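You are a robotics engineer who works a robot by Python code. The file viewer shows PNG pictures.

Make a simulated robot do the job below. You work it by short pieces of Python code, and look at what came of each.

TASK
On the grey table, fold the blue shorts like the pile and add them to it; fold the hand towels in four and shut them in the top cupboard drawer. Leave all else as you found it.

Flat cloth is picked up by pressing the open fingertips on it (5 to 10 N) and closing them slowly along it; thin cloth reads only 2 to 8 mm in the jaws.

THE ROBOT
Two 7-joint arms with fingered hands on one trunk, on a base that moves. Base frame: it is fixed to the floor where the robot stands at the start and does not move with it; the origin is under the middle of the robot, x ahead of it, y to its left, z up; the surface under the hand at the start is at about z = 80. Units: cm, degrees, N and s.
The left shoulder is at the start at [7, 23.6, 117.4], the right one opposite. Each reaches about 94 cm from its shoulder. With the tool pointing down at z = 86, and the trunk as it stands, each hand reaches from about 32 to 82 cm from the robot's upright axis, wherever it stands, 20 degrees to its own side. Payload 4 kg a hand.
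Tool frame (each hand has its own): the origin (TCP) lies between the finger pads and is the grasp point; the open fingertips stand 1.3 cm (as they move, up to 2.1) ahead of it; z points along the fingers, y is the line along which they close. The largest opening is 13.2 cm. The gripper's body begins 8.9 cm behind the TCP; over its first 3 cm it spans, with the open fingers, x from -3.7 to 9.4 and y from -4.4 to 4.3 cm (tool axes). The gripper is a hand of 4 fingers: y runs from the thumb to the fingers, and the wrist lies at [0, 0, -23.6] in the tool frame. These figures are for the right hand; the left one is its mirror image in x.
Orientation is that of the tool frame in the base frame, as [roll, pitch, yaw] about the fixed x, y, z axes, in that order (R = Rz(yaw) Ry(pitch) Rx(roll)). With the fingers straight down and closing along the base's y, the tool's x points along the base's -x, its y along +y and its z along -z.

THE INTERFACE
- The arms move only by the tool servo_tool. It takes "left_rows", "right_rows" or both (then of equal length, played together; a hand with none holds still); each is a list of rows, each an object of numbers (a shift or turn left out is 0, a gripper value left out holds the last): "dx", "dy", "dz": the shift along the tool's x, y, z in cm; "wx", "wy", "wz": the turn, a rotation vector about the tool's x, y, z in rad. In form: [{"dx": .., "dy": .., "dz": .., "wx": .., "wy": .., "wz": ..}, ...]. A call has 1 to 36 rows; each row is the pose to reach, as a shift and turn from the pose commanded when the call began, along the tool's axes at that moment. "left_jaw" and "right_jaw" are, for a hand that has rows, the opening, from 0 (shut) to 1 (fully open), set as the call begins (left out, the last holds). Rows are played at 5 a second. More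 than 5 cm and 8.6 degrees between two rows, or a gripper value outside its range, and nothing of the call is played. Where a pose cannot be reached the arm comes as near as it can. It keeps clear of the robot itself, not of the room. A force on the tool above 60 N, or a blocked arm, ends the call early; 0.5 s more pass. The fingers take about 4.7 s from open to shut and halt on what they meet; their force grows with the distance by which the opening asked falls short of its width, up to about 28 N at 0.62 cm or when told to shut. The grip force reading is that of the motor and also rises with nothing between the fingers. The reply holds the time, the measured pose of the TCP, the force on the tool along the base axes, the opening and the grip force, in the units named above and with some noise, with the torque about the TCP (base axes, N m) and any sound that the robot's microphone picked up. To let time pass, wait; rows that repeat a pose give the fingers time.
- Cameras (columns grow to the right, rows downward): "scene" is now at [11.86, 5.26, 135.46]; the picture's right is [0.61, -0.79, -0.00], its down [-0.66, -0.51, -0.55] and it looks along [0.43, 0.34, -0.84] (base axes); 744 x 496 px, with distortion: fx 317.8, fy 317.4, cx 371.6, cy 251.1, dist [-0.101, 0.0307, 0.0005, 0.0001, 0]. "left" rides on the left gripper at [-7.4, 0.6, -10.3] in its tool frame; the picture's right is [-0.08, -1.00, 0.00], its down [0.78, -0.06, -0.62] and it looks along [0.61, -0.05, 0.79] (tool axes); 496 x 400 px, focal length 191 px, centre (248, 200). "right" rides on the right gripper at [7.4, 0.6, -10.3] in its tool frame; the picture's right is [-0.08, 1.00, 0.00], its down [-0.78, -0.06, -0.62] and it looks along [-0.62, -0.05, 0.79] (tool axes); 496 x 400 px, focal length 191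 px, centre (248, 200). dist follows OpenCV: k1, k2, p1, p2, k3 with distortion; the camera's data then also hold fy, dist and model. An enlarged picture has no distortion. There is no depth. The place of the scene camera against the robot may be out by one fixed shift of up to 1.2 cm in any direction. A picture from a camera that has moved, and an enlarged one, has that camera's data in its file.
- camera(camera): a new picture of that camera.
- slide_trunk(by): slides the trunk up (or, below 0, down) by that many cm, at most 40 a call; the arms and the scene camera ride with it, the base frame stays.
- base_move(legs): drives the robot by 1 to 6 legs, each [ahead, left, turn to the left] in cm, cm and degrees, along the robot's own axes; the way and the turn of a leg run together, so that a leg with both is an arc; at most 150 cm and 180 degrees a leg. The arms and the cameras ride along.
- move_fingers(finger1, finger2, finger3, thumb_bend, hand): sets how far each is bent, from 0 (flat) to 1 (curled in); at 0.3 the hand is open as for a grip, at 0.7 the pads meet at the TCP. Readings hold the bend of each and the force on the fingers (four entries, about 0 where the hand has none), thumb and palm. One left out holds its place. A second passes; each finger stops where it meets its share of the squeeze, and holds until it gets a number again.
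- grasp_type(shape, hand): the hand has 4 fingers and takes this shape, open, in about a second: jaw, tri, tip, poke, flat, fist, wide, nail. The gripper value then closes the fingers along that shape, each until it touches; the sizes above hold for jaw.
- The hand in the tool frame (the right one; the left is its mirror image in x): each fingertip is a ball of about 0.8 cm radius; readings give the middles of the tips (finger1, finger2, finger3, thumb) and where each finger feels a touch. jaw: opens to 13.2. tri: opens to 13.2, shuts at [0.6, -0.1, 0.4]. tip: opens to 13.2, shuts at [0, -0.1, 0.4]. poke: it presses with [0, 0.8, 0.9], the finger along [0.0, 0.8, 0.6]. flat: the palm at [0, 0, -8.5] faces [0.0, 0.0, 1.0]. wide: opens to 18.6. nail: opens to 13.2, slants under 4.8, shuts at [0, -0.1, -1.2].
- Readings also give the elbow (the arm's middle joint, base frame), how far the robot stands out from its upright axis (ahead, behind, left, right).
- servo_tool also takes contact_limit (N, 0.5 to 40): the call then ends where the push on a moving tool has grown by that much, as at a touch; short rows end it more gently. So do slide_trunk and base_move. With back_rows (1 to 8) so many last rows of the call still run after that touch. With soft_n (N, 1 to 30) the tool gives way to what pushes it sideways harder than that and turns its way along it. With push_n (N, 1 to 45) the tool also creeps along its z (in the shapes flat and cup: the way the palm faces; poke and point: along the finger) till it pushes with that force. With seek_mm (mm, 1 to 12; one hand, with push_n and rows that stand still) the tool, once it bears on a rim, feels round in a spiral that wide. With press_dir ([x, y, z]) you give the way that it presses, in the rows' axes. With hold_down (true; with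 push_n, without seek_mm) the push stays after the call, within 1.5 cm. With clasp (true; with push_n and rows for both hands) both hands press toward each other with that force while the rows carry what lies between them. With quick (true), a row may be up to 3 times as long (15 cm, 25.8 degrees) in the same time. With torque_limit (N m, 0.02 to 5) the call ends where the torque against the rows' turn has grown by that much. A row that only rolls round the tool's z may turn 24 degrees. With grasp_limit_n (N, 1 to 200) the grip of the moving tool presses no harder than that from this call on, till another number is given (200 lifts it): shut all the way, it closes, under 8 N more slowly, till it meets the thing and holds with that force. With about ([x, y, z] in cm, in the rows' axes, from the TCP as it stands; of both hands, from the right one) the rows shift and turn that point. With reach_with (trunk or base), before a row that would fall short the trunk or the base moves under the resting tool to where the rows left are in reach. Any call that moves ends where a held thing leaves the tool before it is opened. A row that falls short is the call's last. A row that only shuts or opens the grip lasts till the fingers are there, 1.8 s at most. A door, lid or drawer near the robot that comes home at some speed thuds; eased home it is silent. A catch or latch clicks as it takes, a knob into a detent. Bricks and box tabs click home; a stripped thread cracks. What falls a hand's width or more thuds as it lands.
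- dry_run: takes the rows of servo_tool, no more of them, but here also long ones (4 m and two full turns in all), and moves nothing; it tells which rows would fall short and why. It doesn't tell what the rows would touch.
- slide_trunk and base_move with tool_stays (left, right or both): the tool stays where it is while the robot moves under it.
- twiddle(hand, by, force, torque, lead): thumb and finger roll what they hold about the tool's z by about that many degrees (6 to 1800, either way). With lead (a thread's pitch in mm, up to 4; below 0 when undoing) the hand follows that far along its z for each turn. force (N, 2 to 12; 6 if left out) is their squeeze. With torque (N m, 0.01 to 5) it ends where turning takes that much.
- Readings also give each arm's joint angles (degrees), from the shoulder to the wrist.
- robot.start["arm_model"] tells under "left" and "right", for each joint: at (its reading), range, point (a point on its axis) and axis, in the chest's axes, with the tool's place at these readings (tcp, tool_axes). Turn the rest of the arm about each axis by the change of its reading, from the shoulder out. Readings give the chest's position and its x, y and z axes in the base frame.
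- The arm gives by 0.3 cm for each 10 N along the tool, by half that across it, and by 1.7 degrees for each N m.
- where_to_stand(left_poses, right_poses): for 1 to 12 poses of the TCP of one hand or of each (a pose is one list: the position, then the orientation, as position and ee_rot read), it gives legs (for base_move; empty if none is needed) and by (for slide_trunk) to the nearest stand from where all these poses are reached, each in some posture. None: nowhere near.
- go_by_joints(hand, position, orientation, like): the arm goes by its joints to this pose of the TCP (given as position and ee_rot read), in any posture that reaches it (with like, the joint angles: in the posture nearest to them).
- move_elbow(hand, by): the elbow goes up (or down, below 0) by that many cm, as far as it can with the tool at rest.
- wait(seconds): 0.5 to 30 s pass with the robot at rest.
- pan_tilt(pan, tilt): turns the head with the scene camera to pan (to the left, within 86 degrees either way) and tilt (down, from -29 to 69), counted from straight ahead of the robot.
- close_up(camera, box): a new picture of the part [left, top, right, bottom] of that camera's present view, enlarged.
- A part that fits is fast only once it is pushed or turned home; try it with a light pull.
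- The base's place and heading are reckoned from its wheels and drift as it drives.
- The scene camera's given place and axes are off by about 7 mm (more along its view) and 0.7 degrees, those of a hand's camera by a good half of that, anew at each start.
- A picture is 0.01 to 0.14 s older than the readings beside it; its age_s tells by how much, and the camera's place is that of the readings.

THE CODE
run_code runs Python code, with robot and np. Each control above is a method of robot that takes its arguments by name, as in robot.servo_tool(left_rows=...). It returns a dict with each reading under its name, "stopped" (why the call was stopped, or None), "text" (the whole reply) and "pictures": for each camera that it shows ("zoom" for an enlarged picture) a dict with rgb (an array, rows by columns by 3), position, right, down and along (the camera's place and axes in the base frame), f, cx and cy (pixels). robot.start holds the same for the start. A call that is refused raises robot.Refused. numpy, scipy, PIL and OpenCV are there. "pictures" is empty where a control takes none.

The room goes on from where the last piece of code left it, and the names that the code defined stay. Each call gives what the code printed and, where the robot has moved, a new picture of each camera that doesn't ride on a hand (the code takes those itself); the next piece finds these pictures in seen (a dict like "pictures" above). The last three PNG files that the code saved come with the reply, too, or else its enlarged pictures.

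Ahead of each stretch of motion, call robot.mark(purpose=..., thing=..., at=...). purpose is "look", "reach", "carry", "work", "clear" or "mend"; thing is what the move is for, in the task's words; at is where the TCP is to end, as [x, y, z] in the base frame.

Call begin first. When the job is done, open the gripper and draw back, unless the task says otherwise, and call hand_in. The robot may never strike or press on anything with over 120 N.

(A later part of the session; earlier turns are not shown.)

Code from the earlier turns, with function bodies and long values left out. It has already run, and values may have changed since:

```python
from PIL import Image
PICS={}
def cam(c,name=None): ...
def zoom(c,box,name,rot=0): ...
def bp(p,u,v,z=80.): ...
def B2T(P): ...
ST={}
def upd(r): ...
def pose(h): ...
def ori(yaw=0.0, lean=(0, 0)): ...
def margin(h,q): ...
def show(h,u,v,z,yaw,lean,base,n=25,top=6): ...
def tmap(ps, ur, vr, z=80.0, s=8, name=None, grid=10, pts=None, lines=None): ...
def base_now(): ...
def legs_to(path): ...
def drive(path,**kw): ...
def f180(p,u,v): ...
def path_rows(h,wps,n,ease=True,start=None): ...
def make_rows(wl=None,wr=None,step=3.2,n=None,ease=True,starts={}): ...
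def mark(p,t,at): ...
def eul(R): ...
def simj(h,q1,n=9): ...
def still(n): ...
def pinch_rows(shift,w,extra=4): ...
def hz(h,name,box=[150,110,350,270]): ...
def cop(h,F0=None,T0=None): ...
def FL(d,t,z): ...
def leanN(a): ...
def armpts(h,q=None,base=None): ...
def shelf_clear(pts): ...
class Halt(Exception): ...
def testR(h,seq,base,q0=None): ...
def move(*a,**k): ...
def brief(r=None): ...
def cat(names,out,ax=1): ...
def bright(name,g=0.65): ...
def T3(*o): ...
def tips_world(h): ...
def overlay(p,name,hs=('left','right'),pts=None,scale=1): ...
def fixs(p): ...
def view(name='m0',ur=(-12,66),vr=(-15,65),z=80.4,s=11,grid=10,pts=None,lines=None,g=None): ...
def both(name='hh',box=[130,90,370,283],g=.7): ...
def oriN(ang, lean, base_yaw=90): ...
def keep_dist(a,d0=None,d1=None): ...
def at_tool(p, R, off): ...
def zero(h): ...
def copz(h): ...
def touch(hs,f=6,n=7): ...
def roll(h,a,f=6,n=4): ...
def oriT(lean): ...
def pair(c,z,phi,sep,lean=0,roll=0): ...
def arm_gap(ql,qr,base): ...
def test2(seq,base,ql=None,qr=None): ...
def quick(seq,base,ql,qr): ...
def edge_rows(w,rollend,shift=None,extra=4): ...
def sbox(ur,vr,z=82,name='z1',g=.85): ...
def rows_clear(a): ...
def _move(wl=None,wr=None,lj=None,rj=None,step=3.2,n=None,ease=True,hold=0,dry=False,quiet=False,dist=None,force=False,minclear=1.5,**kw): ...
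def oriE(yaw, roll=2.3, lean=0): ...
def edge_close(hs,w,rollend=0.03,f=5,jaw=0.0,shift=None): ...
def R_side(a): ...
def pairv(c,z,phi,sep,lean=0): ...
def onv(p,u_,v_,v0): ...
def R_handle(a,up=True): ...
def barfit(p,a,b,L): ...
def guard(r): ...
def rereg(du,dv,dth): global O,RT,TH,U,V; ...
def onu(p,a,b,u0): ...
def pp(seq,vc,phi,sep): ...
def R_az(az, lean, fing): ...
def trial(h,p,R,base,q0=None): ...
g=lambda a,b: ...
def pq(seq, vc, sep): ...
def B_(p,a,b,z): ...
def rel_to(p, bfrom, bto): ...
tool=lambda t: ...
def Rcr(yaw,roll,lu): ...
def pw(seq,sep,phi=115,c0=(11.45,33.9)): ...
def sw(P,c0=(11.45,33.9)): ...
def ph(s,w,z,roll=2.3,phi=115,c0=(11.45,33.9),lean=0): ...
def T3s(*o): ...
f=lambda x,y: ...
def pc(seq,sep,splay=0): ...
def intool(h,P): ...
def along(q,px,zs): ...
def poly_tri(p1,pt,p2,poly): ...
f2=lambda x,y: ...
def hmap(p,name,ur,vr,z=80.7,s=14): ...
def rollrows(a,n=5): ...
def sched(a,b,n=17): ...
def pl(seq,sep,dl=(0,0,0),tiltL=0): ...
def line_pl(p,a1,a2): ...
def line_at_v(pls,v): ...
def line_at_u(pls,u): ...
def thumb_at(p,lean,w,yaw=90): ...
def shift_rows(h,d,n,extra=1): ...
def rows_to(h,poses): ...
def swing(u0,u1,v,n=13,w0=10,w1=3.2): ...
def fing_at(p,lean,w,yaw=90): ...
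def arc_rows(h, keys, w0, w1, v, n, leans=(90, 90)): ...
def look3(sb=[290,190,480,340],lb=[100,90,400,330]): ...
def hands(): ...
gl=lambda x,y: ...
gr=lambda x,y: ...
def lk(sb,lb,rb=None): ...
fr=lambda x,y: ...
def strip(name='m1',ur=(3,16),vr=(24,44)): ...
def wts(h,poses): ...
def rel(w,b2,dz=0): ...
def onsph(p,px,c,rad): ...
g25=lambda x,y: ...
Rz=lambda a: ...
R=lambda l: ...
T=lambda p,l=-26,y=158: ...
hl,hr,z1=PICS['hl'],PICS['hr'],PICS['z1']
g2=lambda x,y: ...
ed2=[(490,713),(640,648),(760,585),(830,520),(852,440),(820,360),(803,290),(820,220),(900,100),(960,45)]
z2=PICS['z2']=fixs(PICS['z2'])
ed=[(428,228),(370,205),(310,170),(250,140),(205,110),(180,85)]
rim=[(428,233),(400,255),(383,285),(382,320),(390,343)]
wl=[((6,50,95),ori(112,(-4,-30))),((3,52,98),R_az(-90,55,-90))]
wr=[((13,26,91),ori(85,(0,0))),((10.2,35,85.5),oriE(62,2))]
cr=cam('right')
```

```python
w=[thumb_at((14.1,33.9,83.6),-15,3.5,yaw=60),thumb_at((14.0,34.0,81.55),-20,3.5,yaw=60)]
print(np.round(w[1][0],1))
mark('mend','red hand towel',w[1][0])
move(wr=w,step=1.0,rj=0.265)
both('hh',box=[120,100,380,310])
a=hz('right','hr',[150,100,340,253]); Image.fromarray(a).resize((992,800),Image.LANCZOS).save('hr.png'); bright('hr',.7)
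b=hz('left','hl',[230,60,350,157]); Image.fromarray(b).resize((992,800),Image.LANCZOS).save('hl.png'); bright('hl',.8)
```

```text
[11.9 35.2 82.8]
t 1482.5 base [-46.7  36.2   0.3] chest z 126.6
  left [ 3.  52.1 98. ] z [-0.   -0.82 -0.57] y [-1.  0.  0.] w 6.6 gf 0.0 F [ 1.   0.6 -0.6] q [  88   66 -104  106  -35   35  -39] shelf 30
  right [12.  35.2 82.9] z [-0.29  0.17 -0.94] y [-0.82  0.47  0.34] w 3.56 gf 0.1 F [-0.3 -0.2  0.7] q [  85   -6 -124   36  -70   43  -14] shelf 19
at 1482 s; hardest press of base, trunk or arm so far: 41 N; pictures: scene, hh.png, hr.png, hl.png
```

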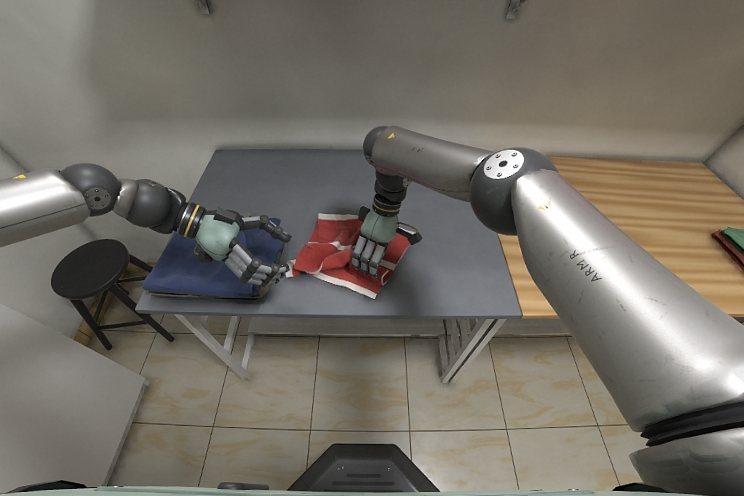

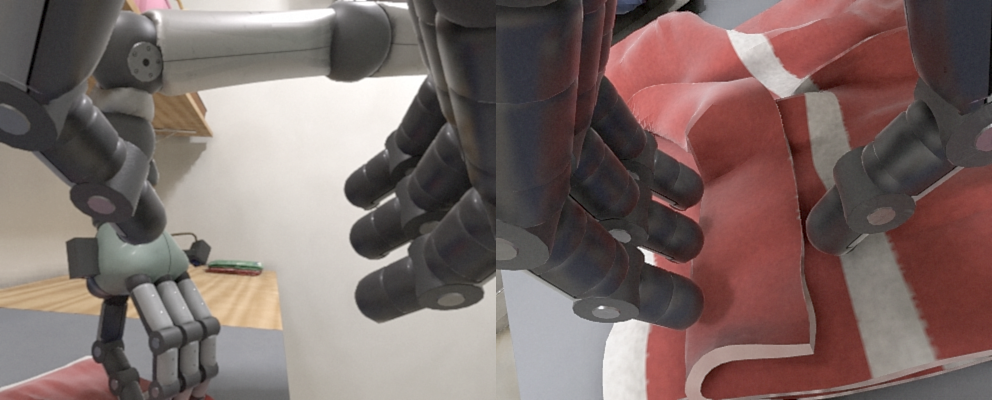

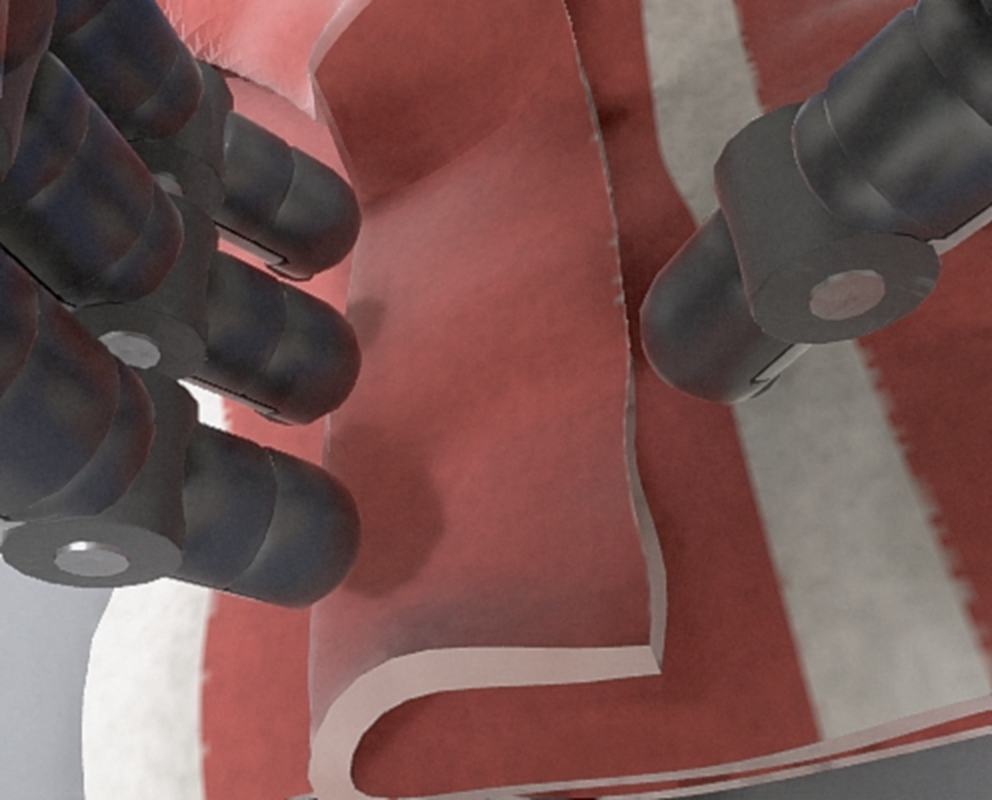

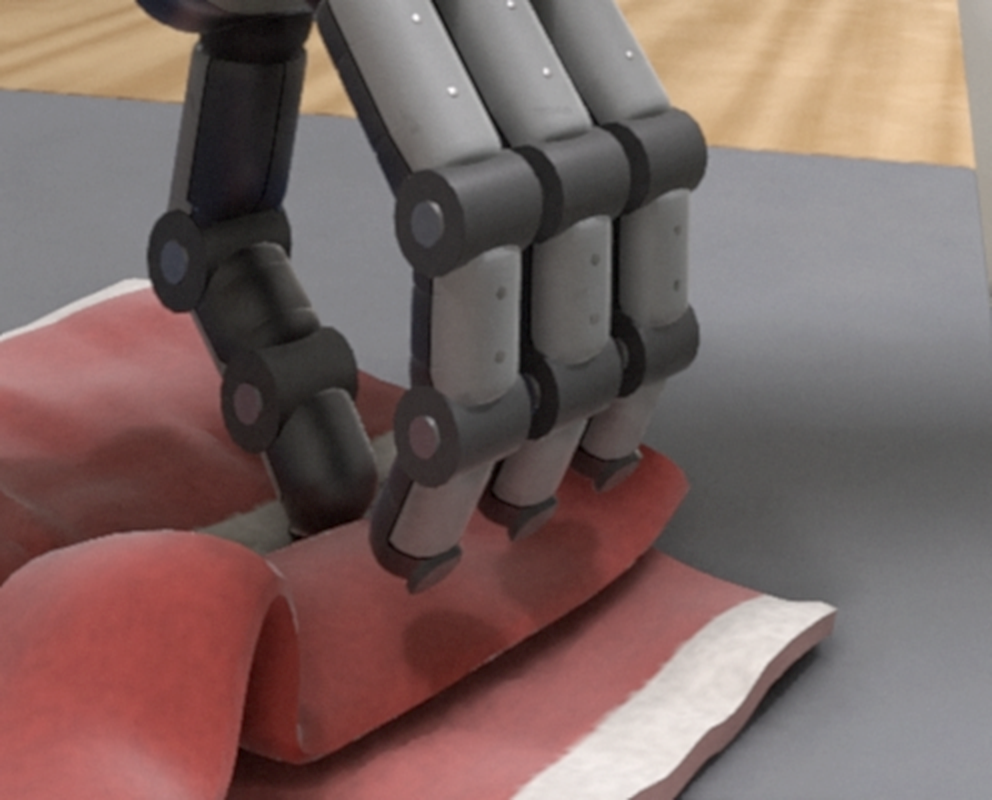

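```python
rows=[dict(wx=0.2*min(1,(i+1)/3),dz=0.2*min(1,(i+1)/3)) for i in range(4)]
r=guard(upd(robot.servo_tool(right_rows=rows,about=[0,-2.65,0.35]))); brief(r)
a=hz('right','hr',[150,100,340,253]); Image.fromarray(a).resize((992,800),Image.LANCZOS).save('hr.png'); bright('hr',.7)
b=hz('left','hl',[230,60,350,157]); Image.fromarray(b).resize((992,800),Image.LANCZOS).save('hl.png'); bright('hl',.8)
```

```text
t 1483.4 base [-46.7  36.2   0.3] chest z 126.6
  left [ 3.  52.1 98. ] z [-0.   -0.82 -0.57] y [-1.  0.  0.] w 6.6 gf 0.1 F [ 0.8  0.7 -0.8] q [  88   66 -104  106  -35   35  -39] shelf 30
  right [11.5 35.4 82.2] z [-0.13  0.07 -0.99] y [-0.86  0.49  0.14] w 3.46 gf 0.0 F [ 0.3 -0.1  3. ] q [  87    1 -114   56  -68   18   -3] shelf 21
at 1483 s; hardest press of base, trunk or arm so far: 41 N; pictures: scene, hr.png, hl.png
```

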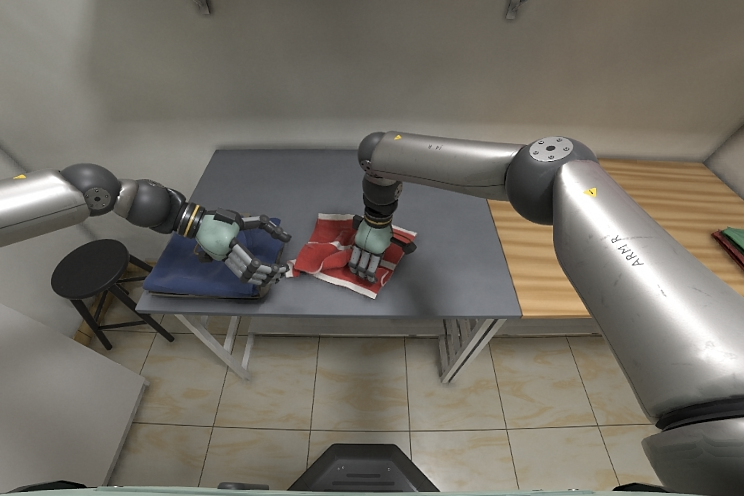

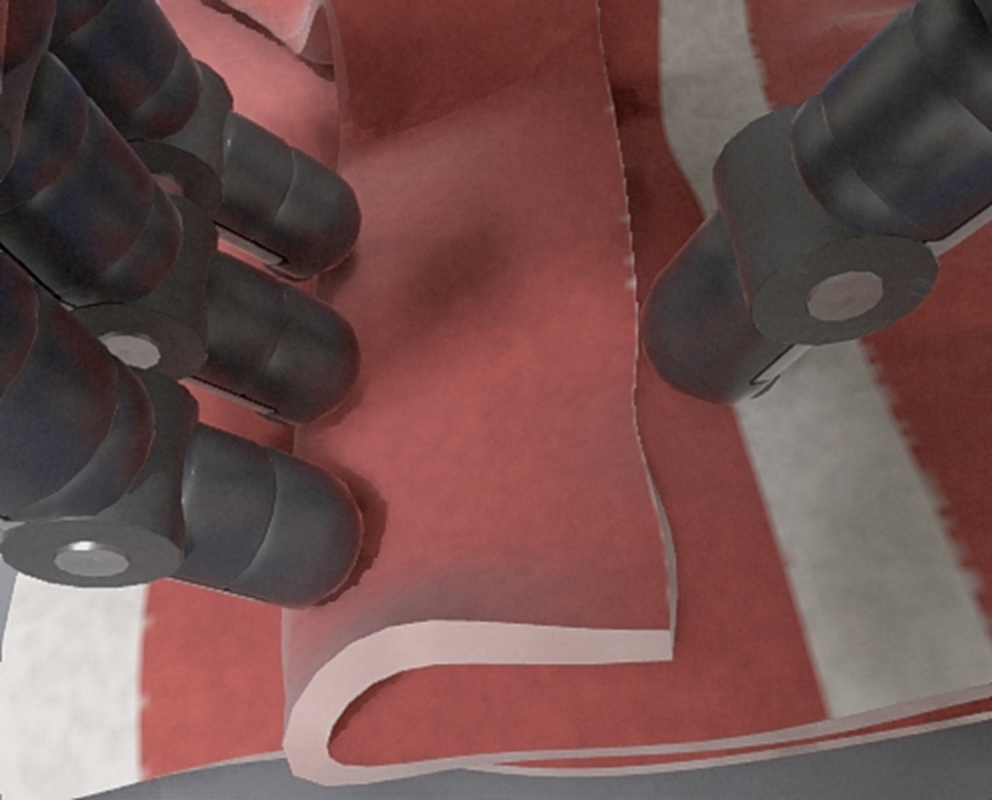

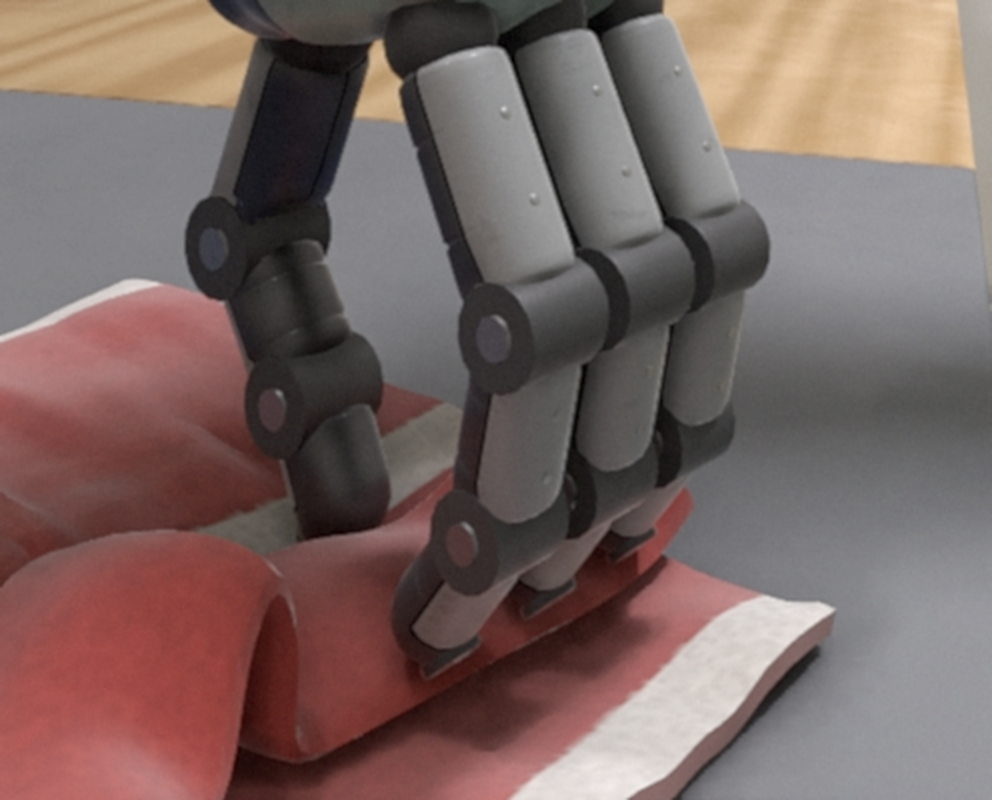

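```python
r=guard(upd(robot.servo_tool(right_rows=edge_rows(3.5,0.03,-1.6,extra=3),right_jaw=0.0))); brief(r); print(ST['right_fingertips'])
a=hz('right','hr',[150,100,340,253]); Image.fromarray(a).resize((992,800),Image.LANCZOS).save('hr.png'); bright('hr',.7)
b=hz('left','hl',[230,60,350,157]); Image.fromarray(b).resize((992,800),Image.LANCZOS).save('hl.png'); bright('hl',.8)
```

```text
t 1485.9 base [-46.8  36.2   0.3] chest z 126.6
  left [ 3.  52.1 98. ] z [-0.   -0.82 -0.57] y [-1.  0.  0.] w 6.6 gf 0.0 F [ 0.8  0.9 -0.5] q [  88   66 -104  106  -35   35  -39] shelf 30
  right [12.8 34.7 82. ] z [-0.1   0.06 -0.99] y [-0.86  0.5   0.12] w 0.0 gf 28.3 F [-3.   0.2  4.8] q [  86    1 -115   53  -68   18   -4] shelf 20
[[2.31, 0.42, 0.56], [0.0, 1.2, 0.59], [-2.25, 0.44, 0.52], [0.03, -1.01, 0.39]]
at 1486 s; hardest press of base, trunk or arm so far: 41 N; pictures: scene, hr.png, hl.png
```

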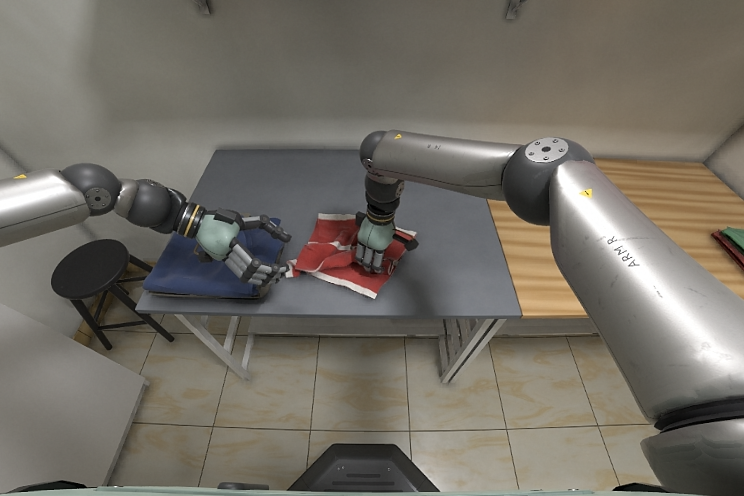

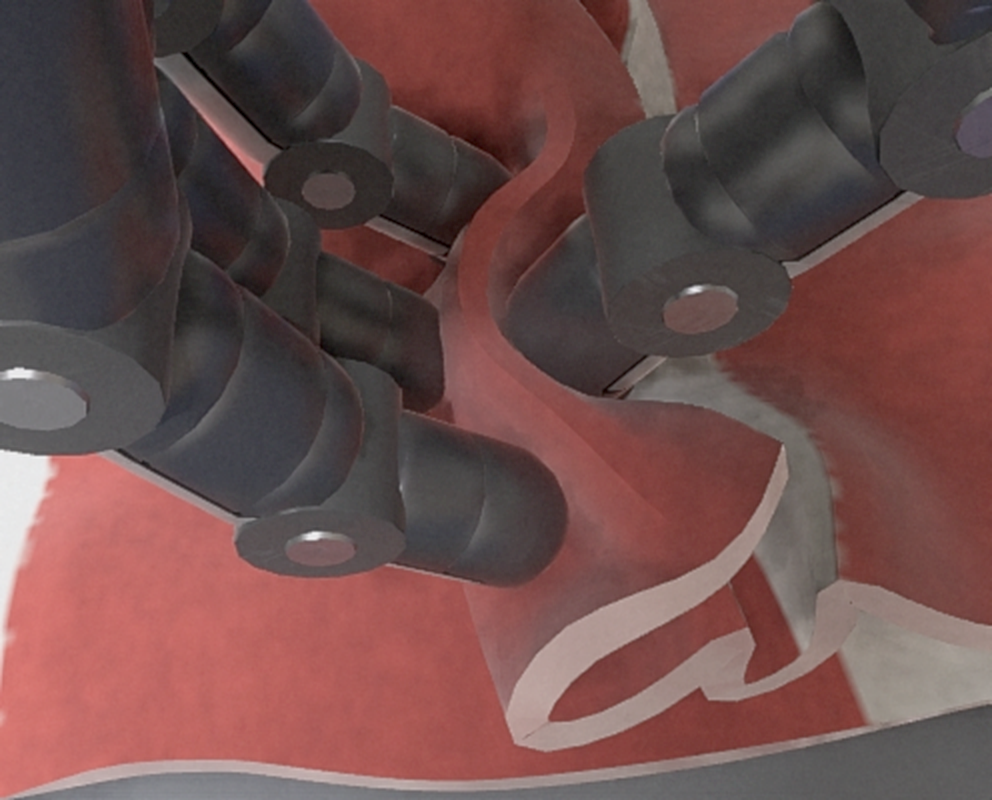

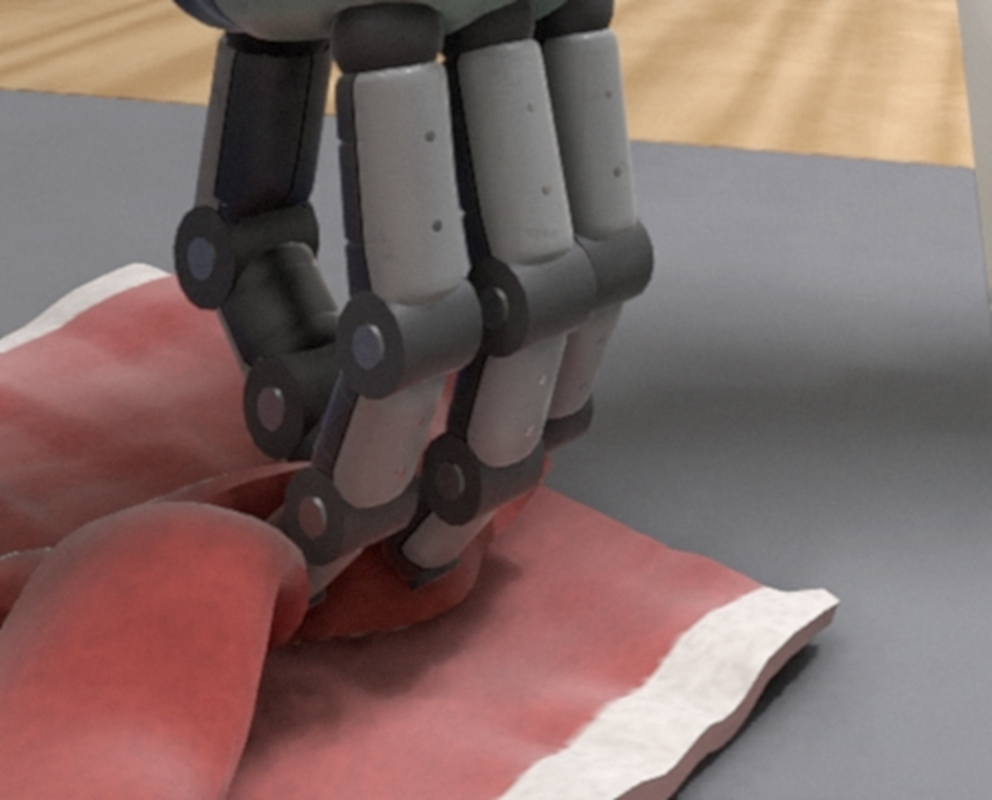

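```python
wr=[((12.8,34.3,86),oriE(62,-4)),((11.5,31,96),ori(90,(0,3))),((8.5,27,106),ori(130,(-2,3))),((6,25,114),ori(165,(-5,2)))]
wl=[((2,49,96),R_az(-90,68,-90))]
move(wl=wl,wr=wr,step=2.4,dry=True)
mark('mend','red hand towel',(6,25,114))
move(wl=wl,wr=wr,step=2.4,lj=0.28)
lk([290,170,480,340],[120,60,400,286],[100,0,400,240])
```

```text
dry 28 shelf 16.6 ['every row is in reach']
t 1492.8 base [-46.7  36.2   0.3] chest z 126.6
  left [ 2.  49.  95.9] z [-0.   -0.93 -0.37] y [-1.  0. -0.] w 3.56 gf 0.1 F [ 1.3  1.  -0.6] q [  77   64 -104  104  -18   40  -39] shelf 35
  right [  6.2  24.9 113.8] z [-0.09  0.03 -1.  ] y [-0.26 -0.97 -0.01] w 0.0 gf 27.7 F [-0.4 -0.4 -0.4] q [ 134   19 -124   93  -70   45  -96] shelf 19
at 1494 s; hardest press of base, trunk or arm so far: 41 N; pictures: scene, z1.png, hh.png
```

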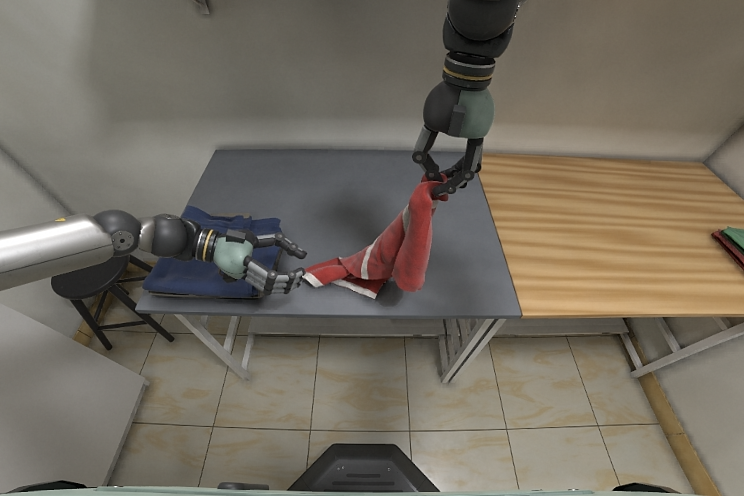

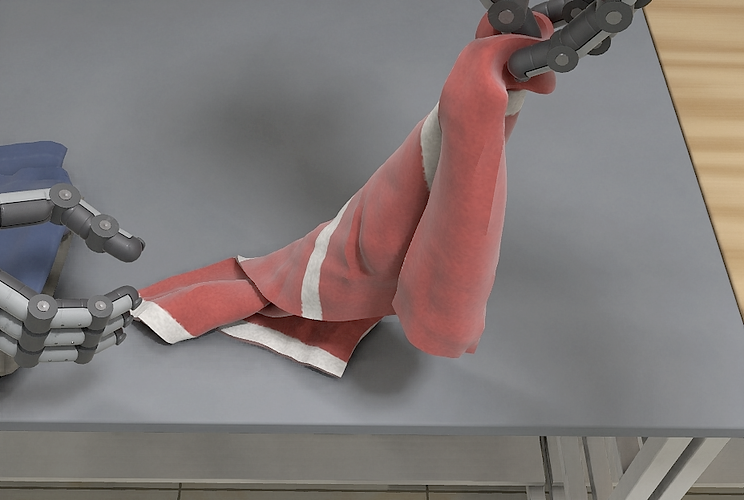

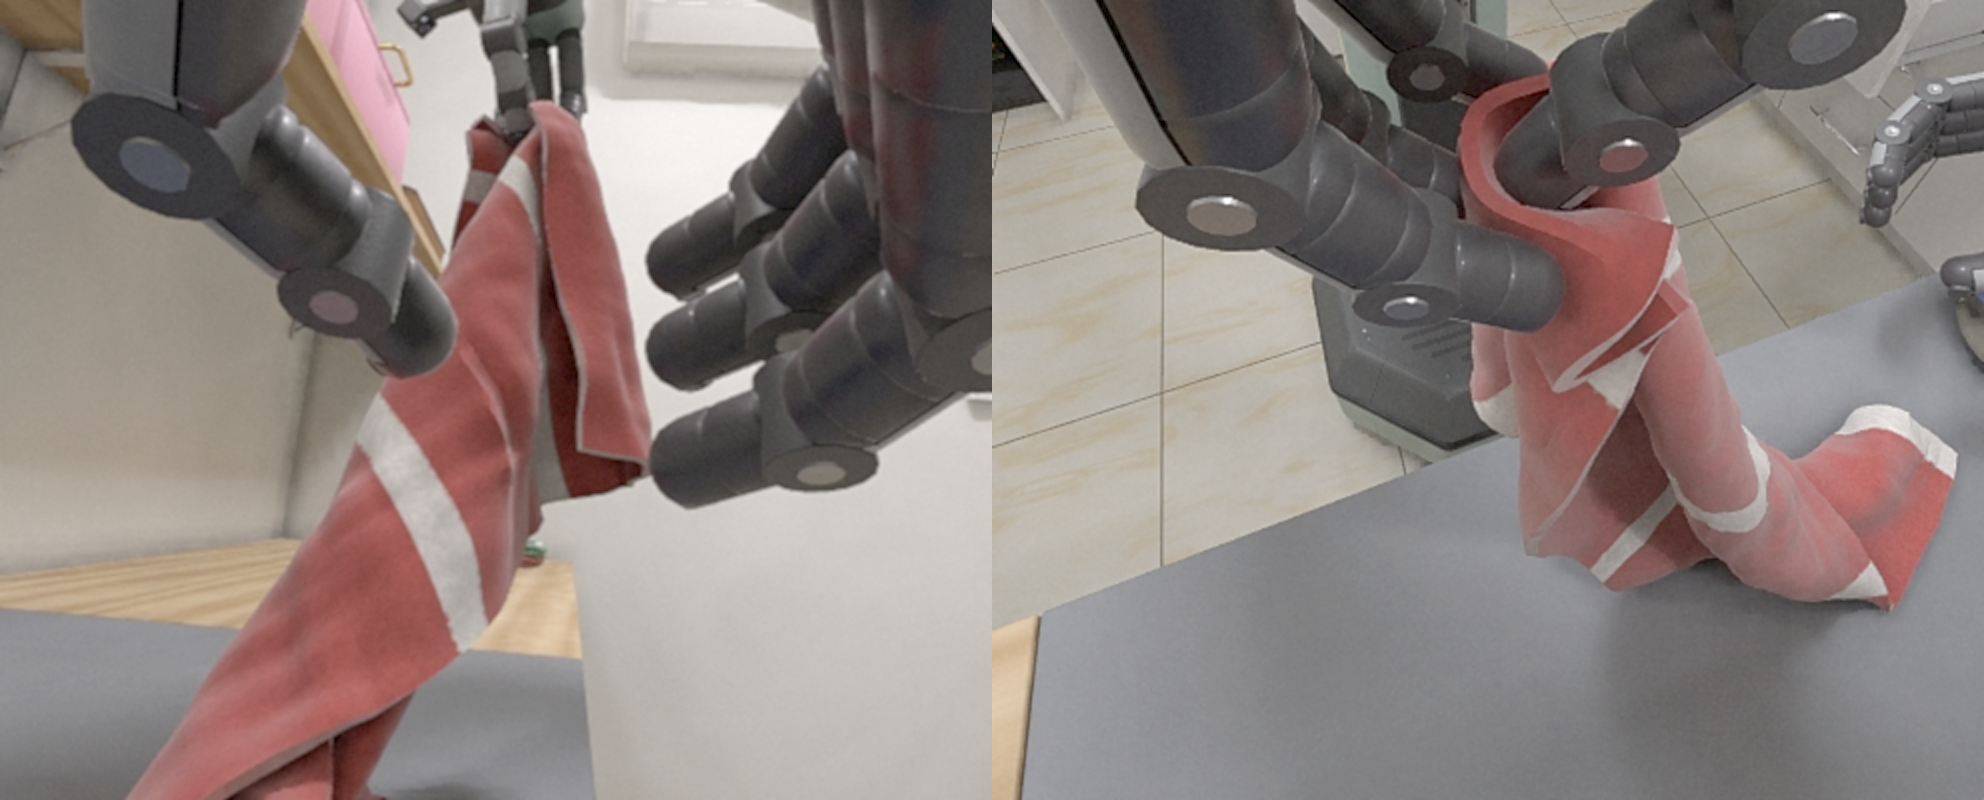

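```python
wr=[((3,25,114),ori(205,(-3,4)))]
wl=[((-2,43,96),R_az(-90,70,-90))]
move(wl=wl,wr=wr,step=1.6,dry=True)
move(wl=wl,wr=wr,step=1.6)
lk([340,215,470,330],[150,90,340,243])
```

```text
dry 16 shelf 18.4 ['every row is in reach']
t 1497.7 base [-46.7  36.2   0.3] chest z 126.6
  left [-2. 43. 96.] z [ 0.01 -0.94 -0.34] y [-1.   -0.01  0.  ] w 3.56 gf 0.1 F [ 1.5  0.9 -0.6] q [  72   63 -102  113  -14   30  -36] shelf 38
  right [  3.   24.9 113.9] z [-0.05  0.07 -1.  ] y [ 0.42 -0.9  -0.09] w 0.0 gf 28.2 F [-0.1 -0.5 -0.1] q [ 139   24 -125  104  -63   43 -127] shelf 22
at 1498 s; hardest press of base, trunk or arm so far: 41 N; pictures: scene, z1.png, hh.png
```

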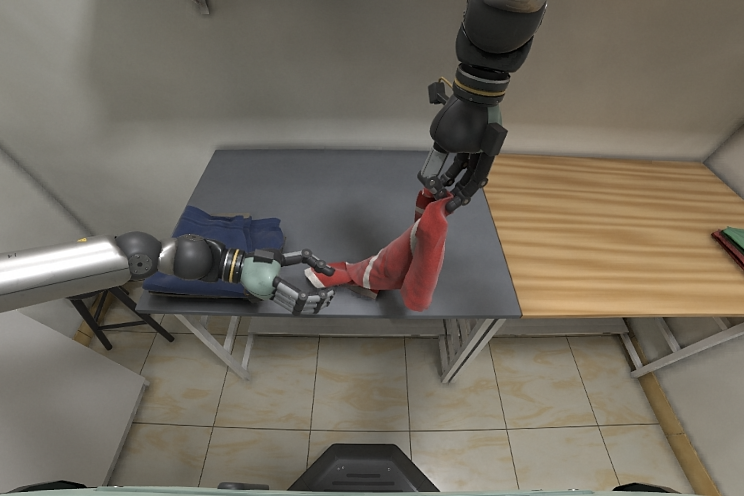

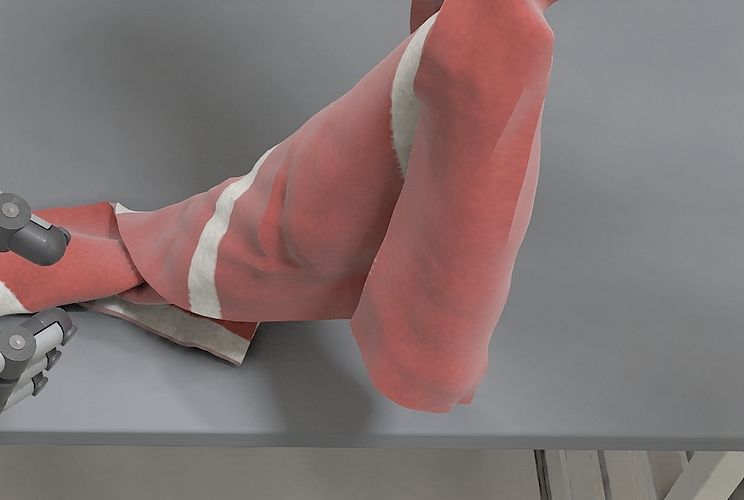

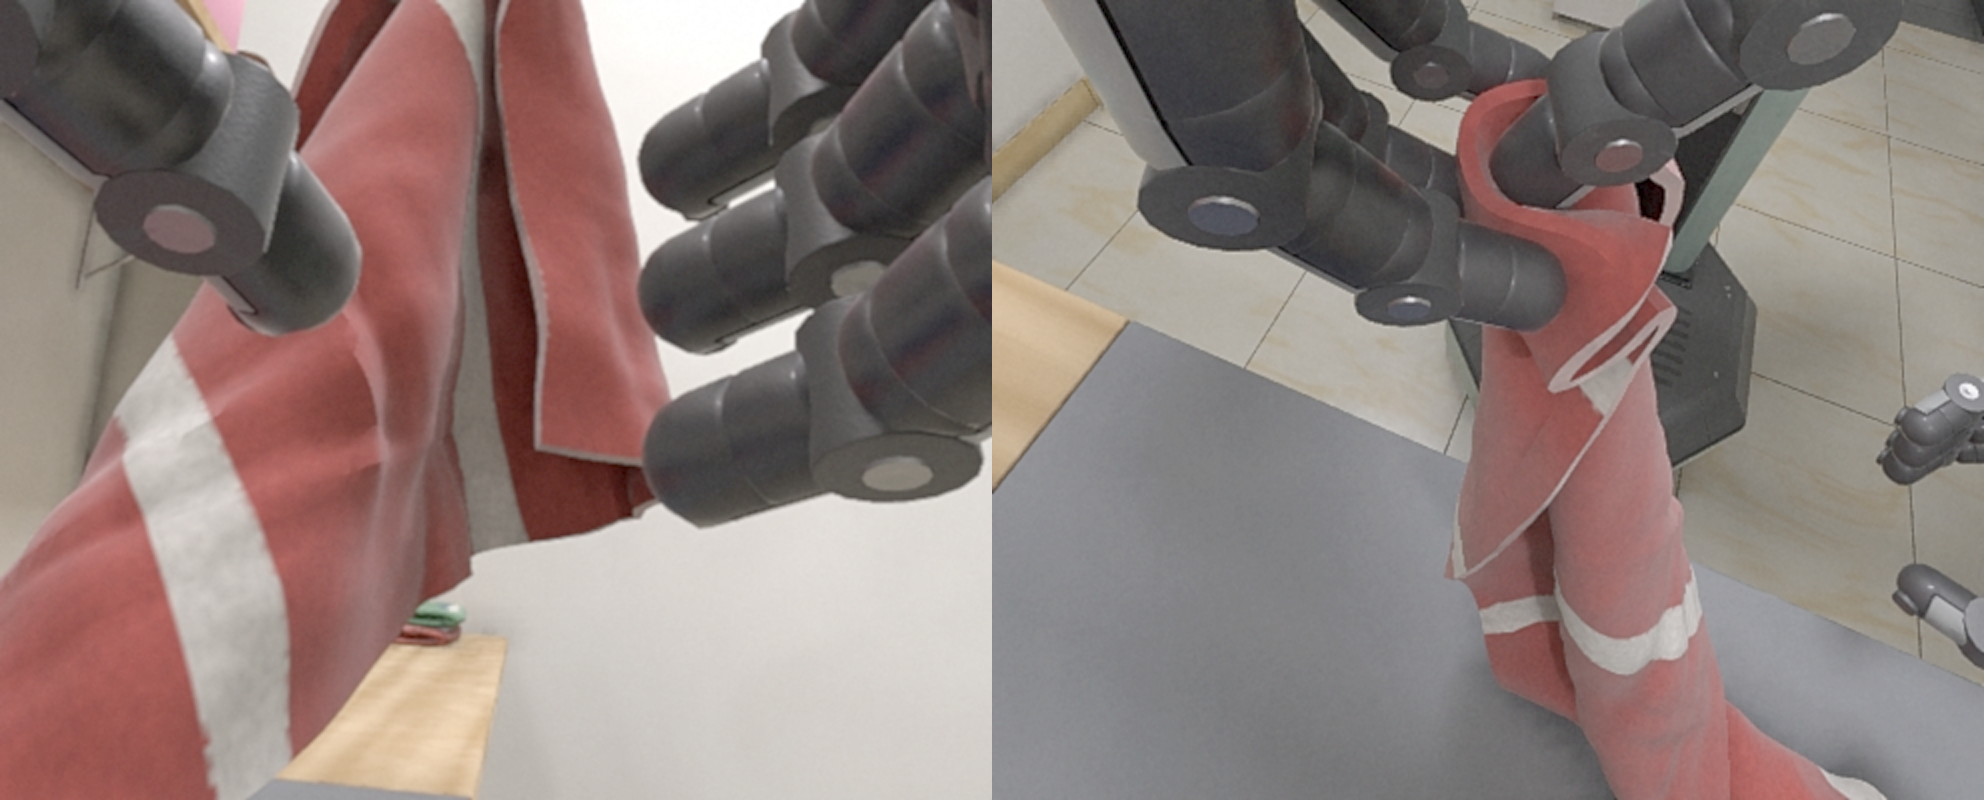

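```python
hr,hl,z1=PICS['hr'],PICS['hl'],PICS['z1']
sh=[(420,100),(410,160),(392,215),(372,270),(351,322)]
for q in [(538,447),(542,350),(530,260),(508,170),(500,60)]: print('S',q,poly_tri(hl,gl(*q),z1,sh))
lo=[(351,322),(362,360),(385,395),(415,409),(447,412)]
for q in [(570,455),(610,462),(640,466)]: print('B',q,poly_tri(hl,gl(*q),z1,lo))
for q in [(478,120),(465,260),(450,400),(420,600)]: print('M',[onv(hl,*gl(*q),v0) for v0 in (25,28,31)])
print(poly_tri(hl,gl(272,770),z1,[(205,316),(205,280)]))
```

```text
S (538, 447) (array([-2.9, 29.7, 95. ]), 0.19, array([351., 322.]))
S (542, 350) (array([-3.1, 29.6, 97.4]), 0.02, array([360., 300.]))
S (530, 260) (array([-2.6, 29.1, 99.9]), 0.0, array([377., 256.]))
S (508, 170) (array([ -1.8,  28.5, 102.7]), 0.01, array([397., 199.]))
S (500, 60) (array([ -1.3,  28.2, 106.4]), 0.02, array([415., 130.]))
B (570, 455) (array([-3.9, 29.4, 94.8]), 0.0, array([359., 349.]))
B (610, 462) (array([-5. , 29. , 94.7]), 0.0, array([370., 372.]))
B (640, 466) (array([-5.8, 28.6, 94.7]), 0.0, array([381., 389.]))
M [array([ -0.6,  25. , 105.8]), array([ -0.8,  28. , 104.4]), array([ -1. ,  31. , 103.1])]
M [array([ -0.6,  25. , 101. ]), array([ -0.8,  28. , 100.1]), array([-1. , 31. , 99.3])]
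M [array([-0.5, 25. , 96.6]), array([-0.7, 28. , 96.2]), array([-0.9, 31. , 95.7])]
M [array([-0.1, 25. , 90.9]), array([-0.4, 28. , 91. ]), array([-0.6, 31. , 91.2])]
(array([ 1.4, 36. , 88.6]), 0.09, array([205., 316.]))
at 1498 s; hardest press of base, trunk or arm so far: 41 N; pictures: none, as the robot has not moved
```

```python
import inspect
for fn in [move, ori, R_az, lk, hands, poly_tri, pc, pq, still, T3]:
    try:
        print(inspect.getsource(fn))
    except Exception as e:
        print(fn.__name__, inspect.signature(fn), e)
print(pose('left'), pose('right'))
cam()
hands()
```

```text
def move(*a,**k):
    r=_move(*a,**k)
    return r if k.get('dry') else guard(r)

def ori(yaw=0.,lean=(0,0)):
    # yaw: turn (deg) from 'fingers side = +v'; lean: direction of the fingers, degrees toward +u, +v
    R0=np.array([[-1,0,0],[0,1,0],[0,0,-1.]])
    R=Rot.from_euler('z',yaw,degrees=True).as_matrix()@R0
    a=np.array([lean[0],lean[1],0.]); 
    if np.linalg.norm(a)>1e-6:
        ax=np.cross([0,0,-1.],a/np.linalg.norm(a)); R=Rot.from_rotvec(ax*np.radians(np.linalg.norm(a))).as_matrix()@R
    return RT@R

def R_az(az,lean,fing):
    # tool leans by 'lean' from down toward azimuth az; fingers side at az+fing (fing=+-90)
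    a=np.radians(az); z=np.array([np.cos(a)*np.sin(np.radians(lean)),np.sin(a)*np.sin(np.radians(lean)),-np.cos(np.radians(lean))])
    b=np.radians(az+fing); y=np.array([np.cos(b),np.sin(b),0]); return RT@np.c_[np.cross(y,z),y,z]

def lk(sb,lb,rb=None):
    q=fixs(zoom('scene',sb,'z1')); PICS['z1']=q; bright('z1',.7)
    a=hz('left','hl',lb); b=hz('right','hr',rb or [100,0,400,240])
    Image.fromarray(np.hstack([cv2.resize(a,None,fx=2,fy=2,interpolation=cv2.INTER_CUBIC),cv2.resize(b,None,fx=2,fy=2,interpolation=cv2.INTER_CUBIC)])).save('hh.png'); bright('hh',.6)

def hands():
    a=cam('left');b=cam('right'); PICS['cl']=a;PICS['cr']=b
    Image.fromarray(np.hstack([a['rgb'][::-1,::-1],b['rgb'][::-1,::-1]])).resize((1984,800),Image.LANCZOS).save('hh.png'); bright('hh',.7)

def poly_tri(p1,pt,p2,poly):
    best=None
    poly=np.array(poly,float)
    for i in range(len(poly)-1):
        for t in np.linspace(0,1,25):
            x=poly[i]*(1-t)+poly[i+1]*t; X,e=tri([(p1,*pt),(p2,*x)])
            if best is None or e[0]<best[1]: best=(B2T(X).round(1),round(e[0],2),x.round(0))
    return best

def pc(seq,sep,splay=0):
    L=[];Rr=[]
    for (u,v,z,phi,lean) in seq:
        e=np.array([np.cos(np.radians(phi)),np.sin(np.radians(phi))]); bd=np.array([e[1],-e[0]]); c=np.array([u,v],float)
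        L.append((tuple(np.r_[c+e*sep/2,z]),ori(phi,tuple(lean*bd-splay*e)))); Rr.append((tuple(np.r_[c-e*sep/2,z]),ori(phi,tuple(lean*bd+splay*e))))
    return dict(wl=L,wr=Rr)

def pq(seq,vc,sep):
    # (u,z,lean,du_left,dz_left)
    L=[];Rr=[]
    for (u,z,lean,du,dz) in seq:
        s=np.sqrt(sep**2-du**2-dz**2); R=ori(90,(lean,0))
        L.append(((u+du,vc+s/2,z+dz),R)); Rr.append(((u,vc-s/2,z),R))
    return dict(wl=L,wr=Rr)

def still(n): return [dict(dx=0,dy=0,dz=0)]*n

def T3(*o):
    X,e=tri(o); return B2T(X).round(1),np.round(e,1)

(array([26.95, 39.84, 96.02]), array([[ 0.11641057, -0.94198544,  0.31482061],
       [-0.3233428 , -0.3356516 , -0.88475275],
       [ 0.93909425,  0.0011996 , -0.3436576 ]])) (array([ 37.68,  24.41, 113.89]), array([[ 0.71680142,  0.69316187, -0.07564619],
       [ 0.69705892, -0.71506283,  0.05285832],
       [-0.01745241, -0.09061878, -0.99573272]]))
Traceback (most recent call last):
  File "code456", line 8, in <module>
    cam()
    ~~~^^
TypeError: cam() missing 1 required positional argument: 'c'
at 1498 s; hardest press of base, trunk or arm so far: 41 N; pictures: none, as the robot has not moved
```

```python
q=cam('scene'); 
hands()
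Image.fromarray(q['rgb']).resize((1488,992),Image.LANCZOS).save('sc.png')
```

```text
at 1498 s; hardest press of base, trunk or arm so far: 41 N; pictures: hh.png, sc.png
```

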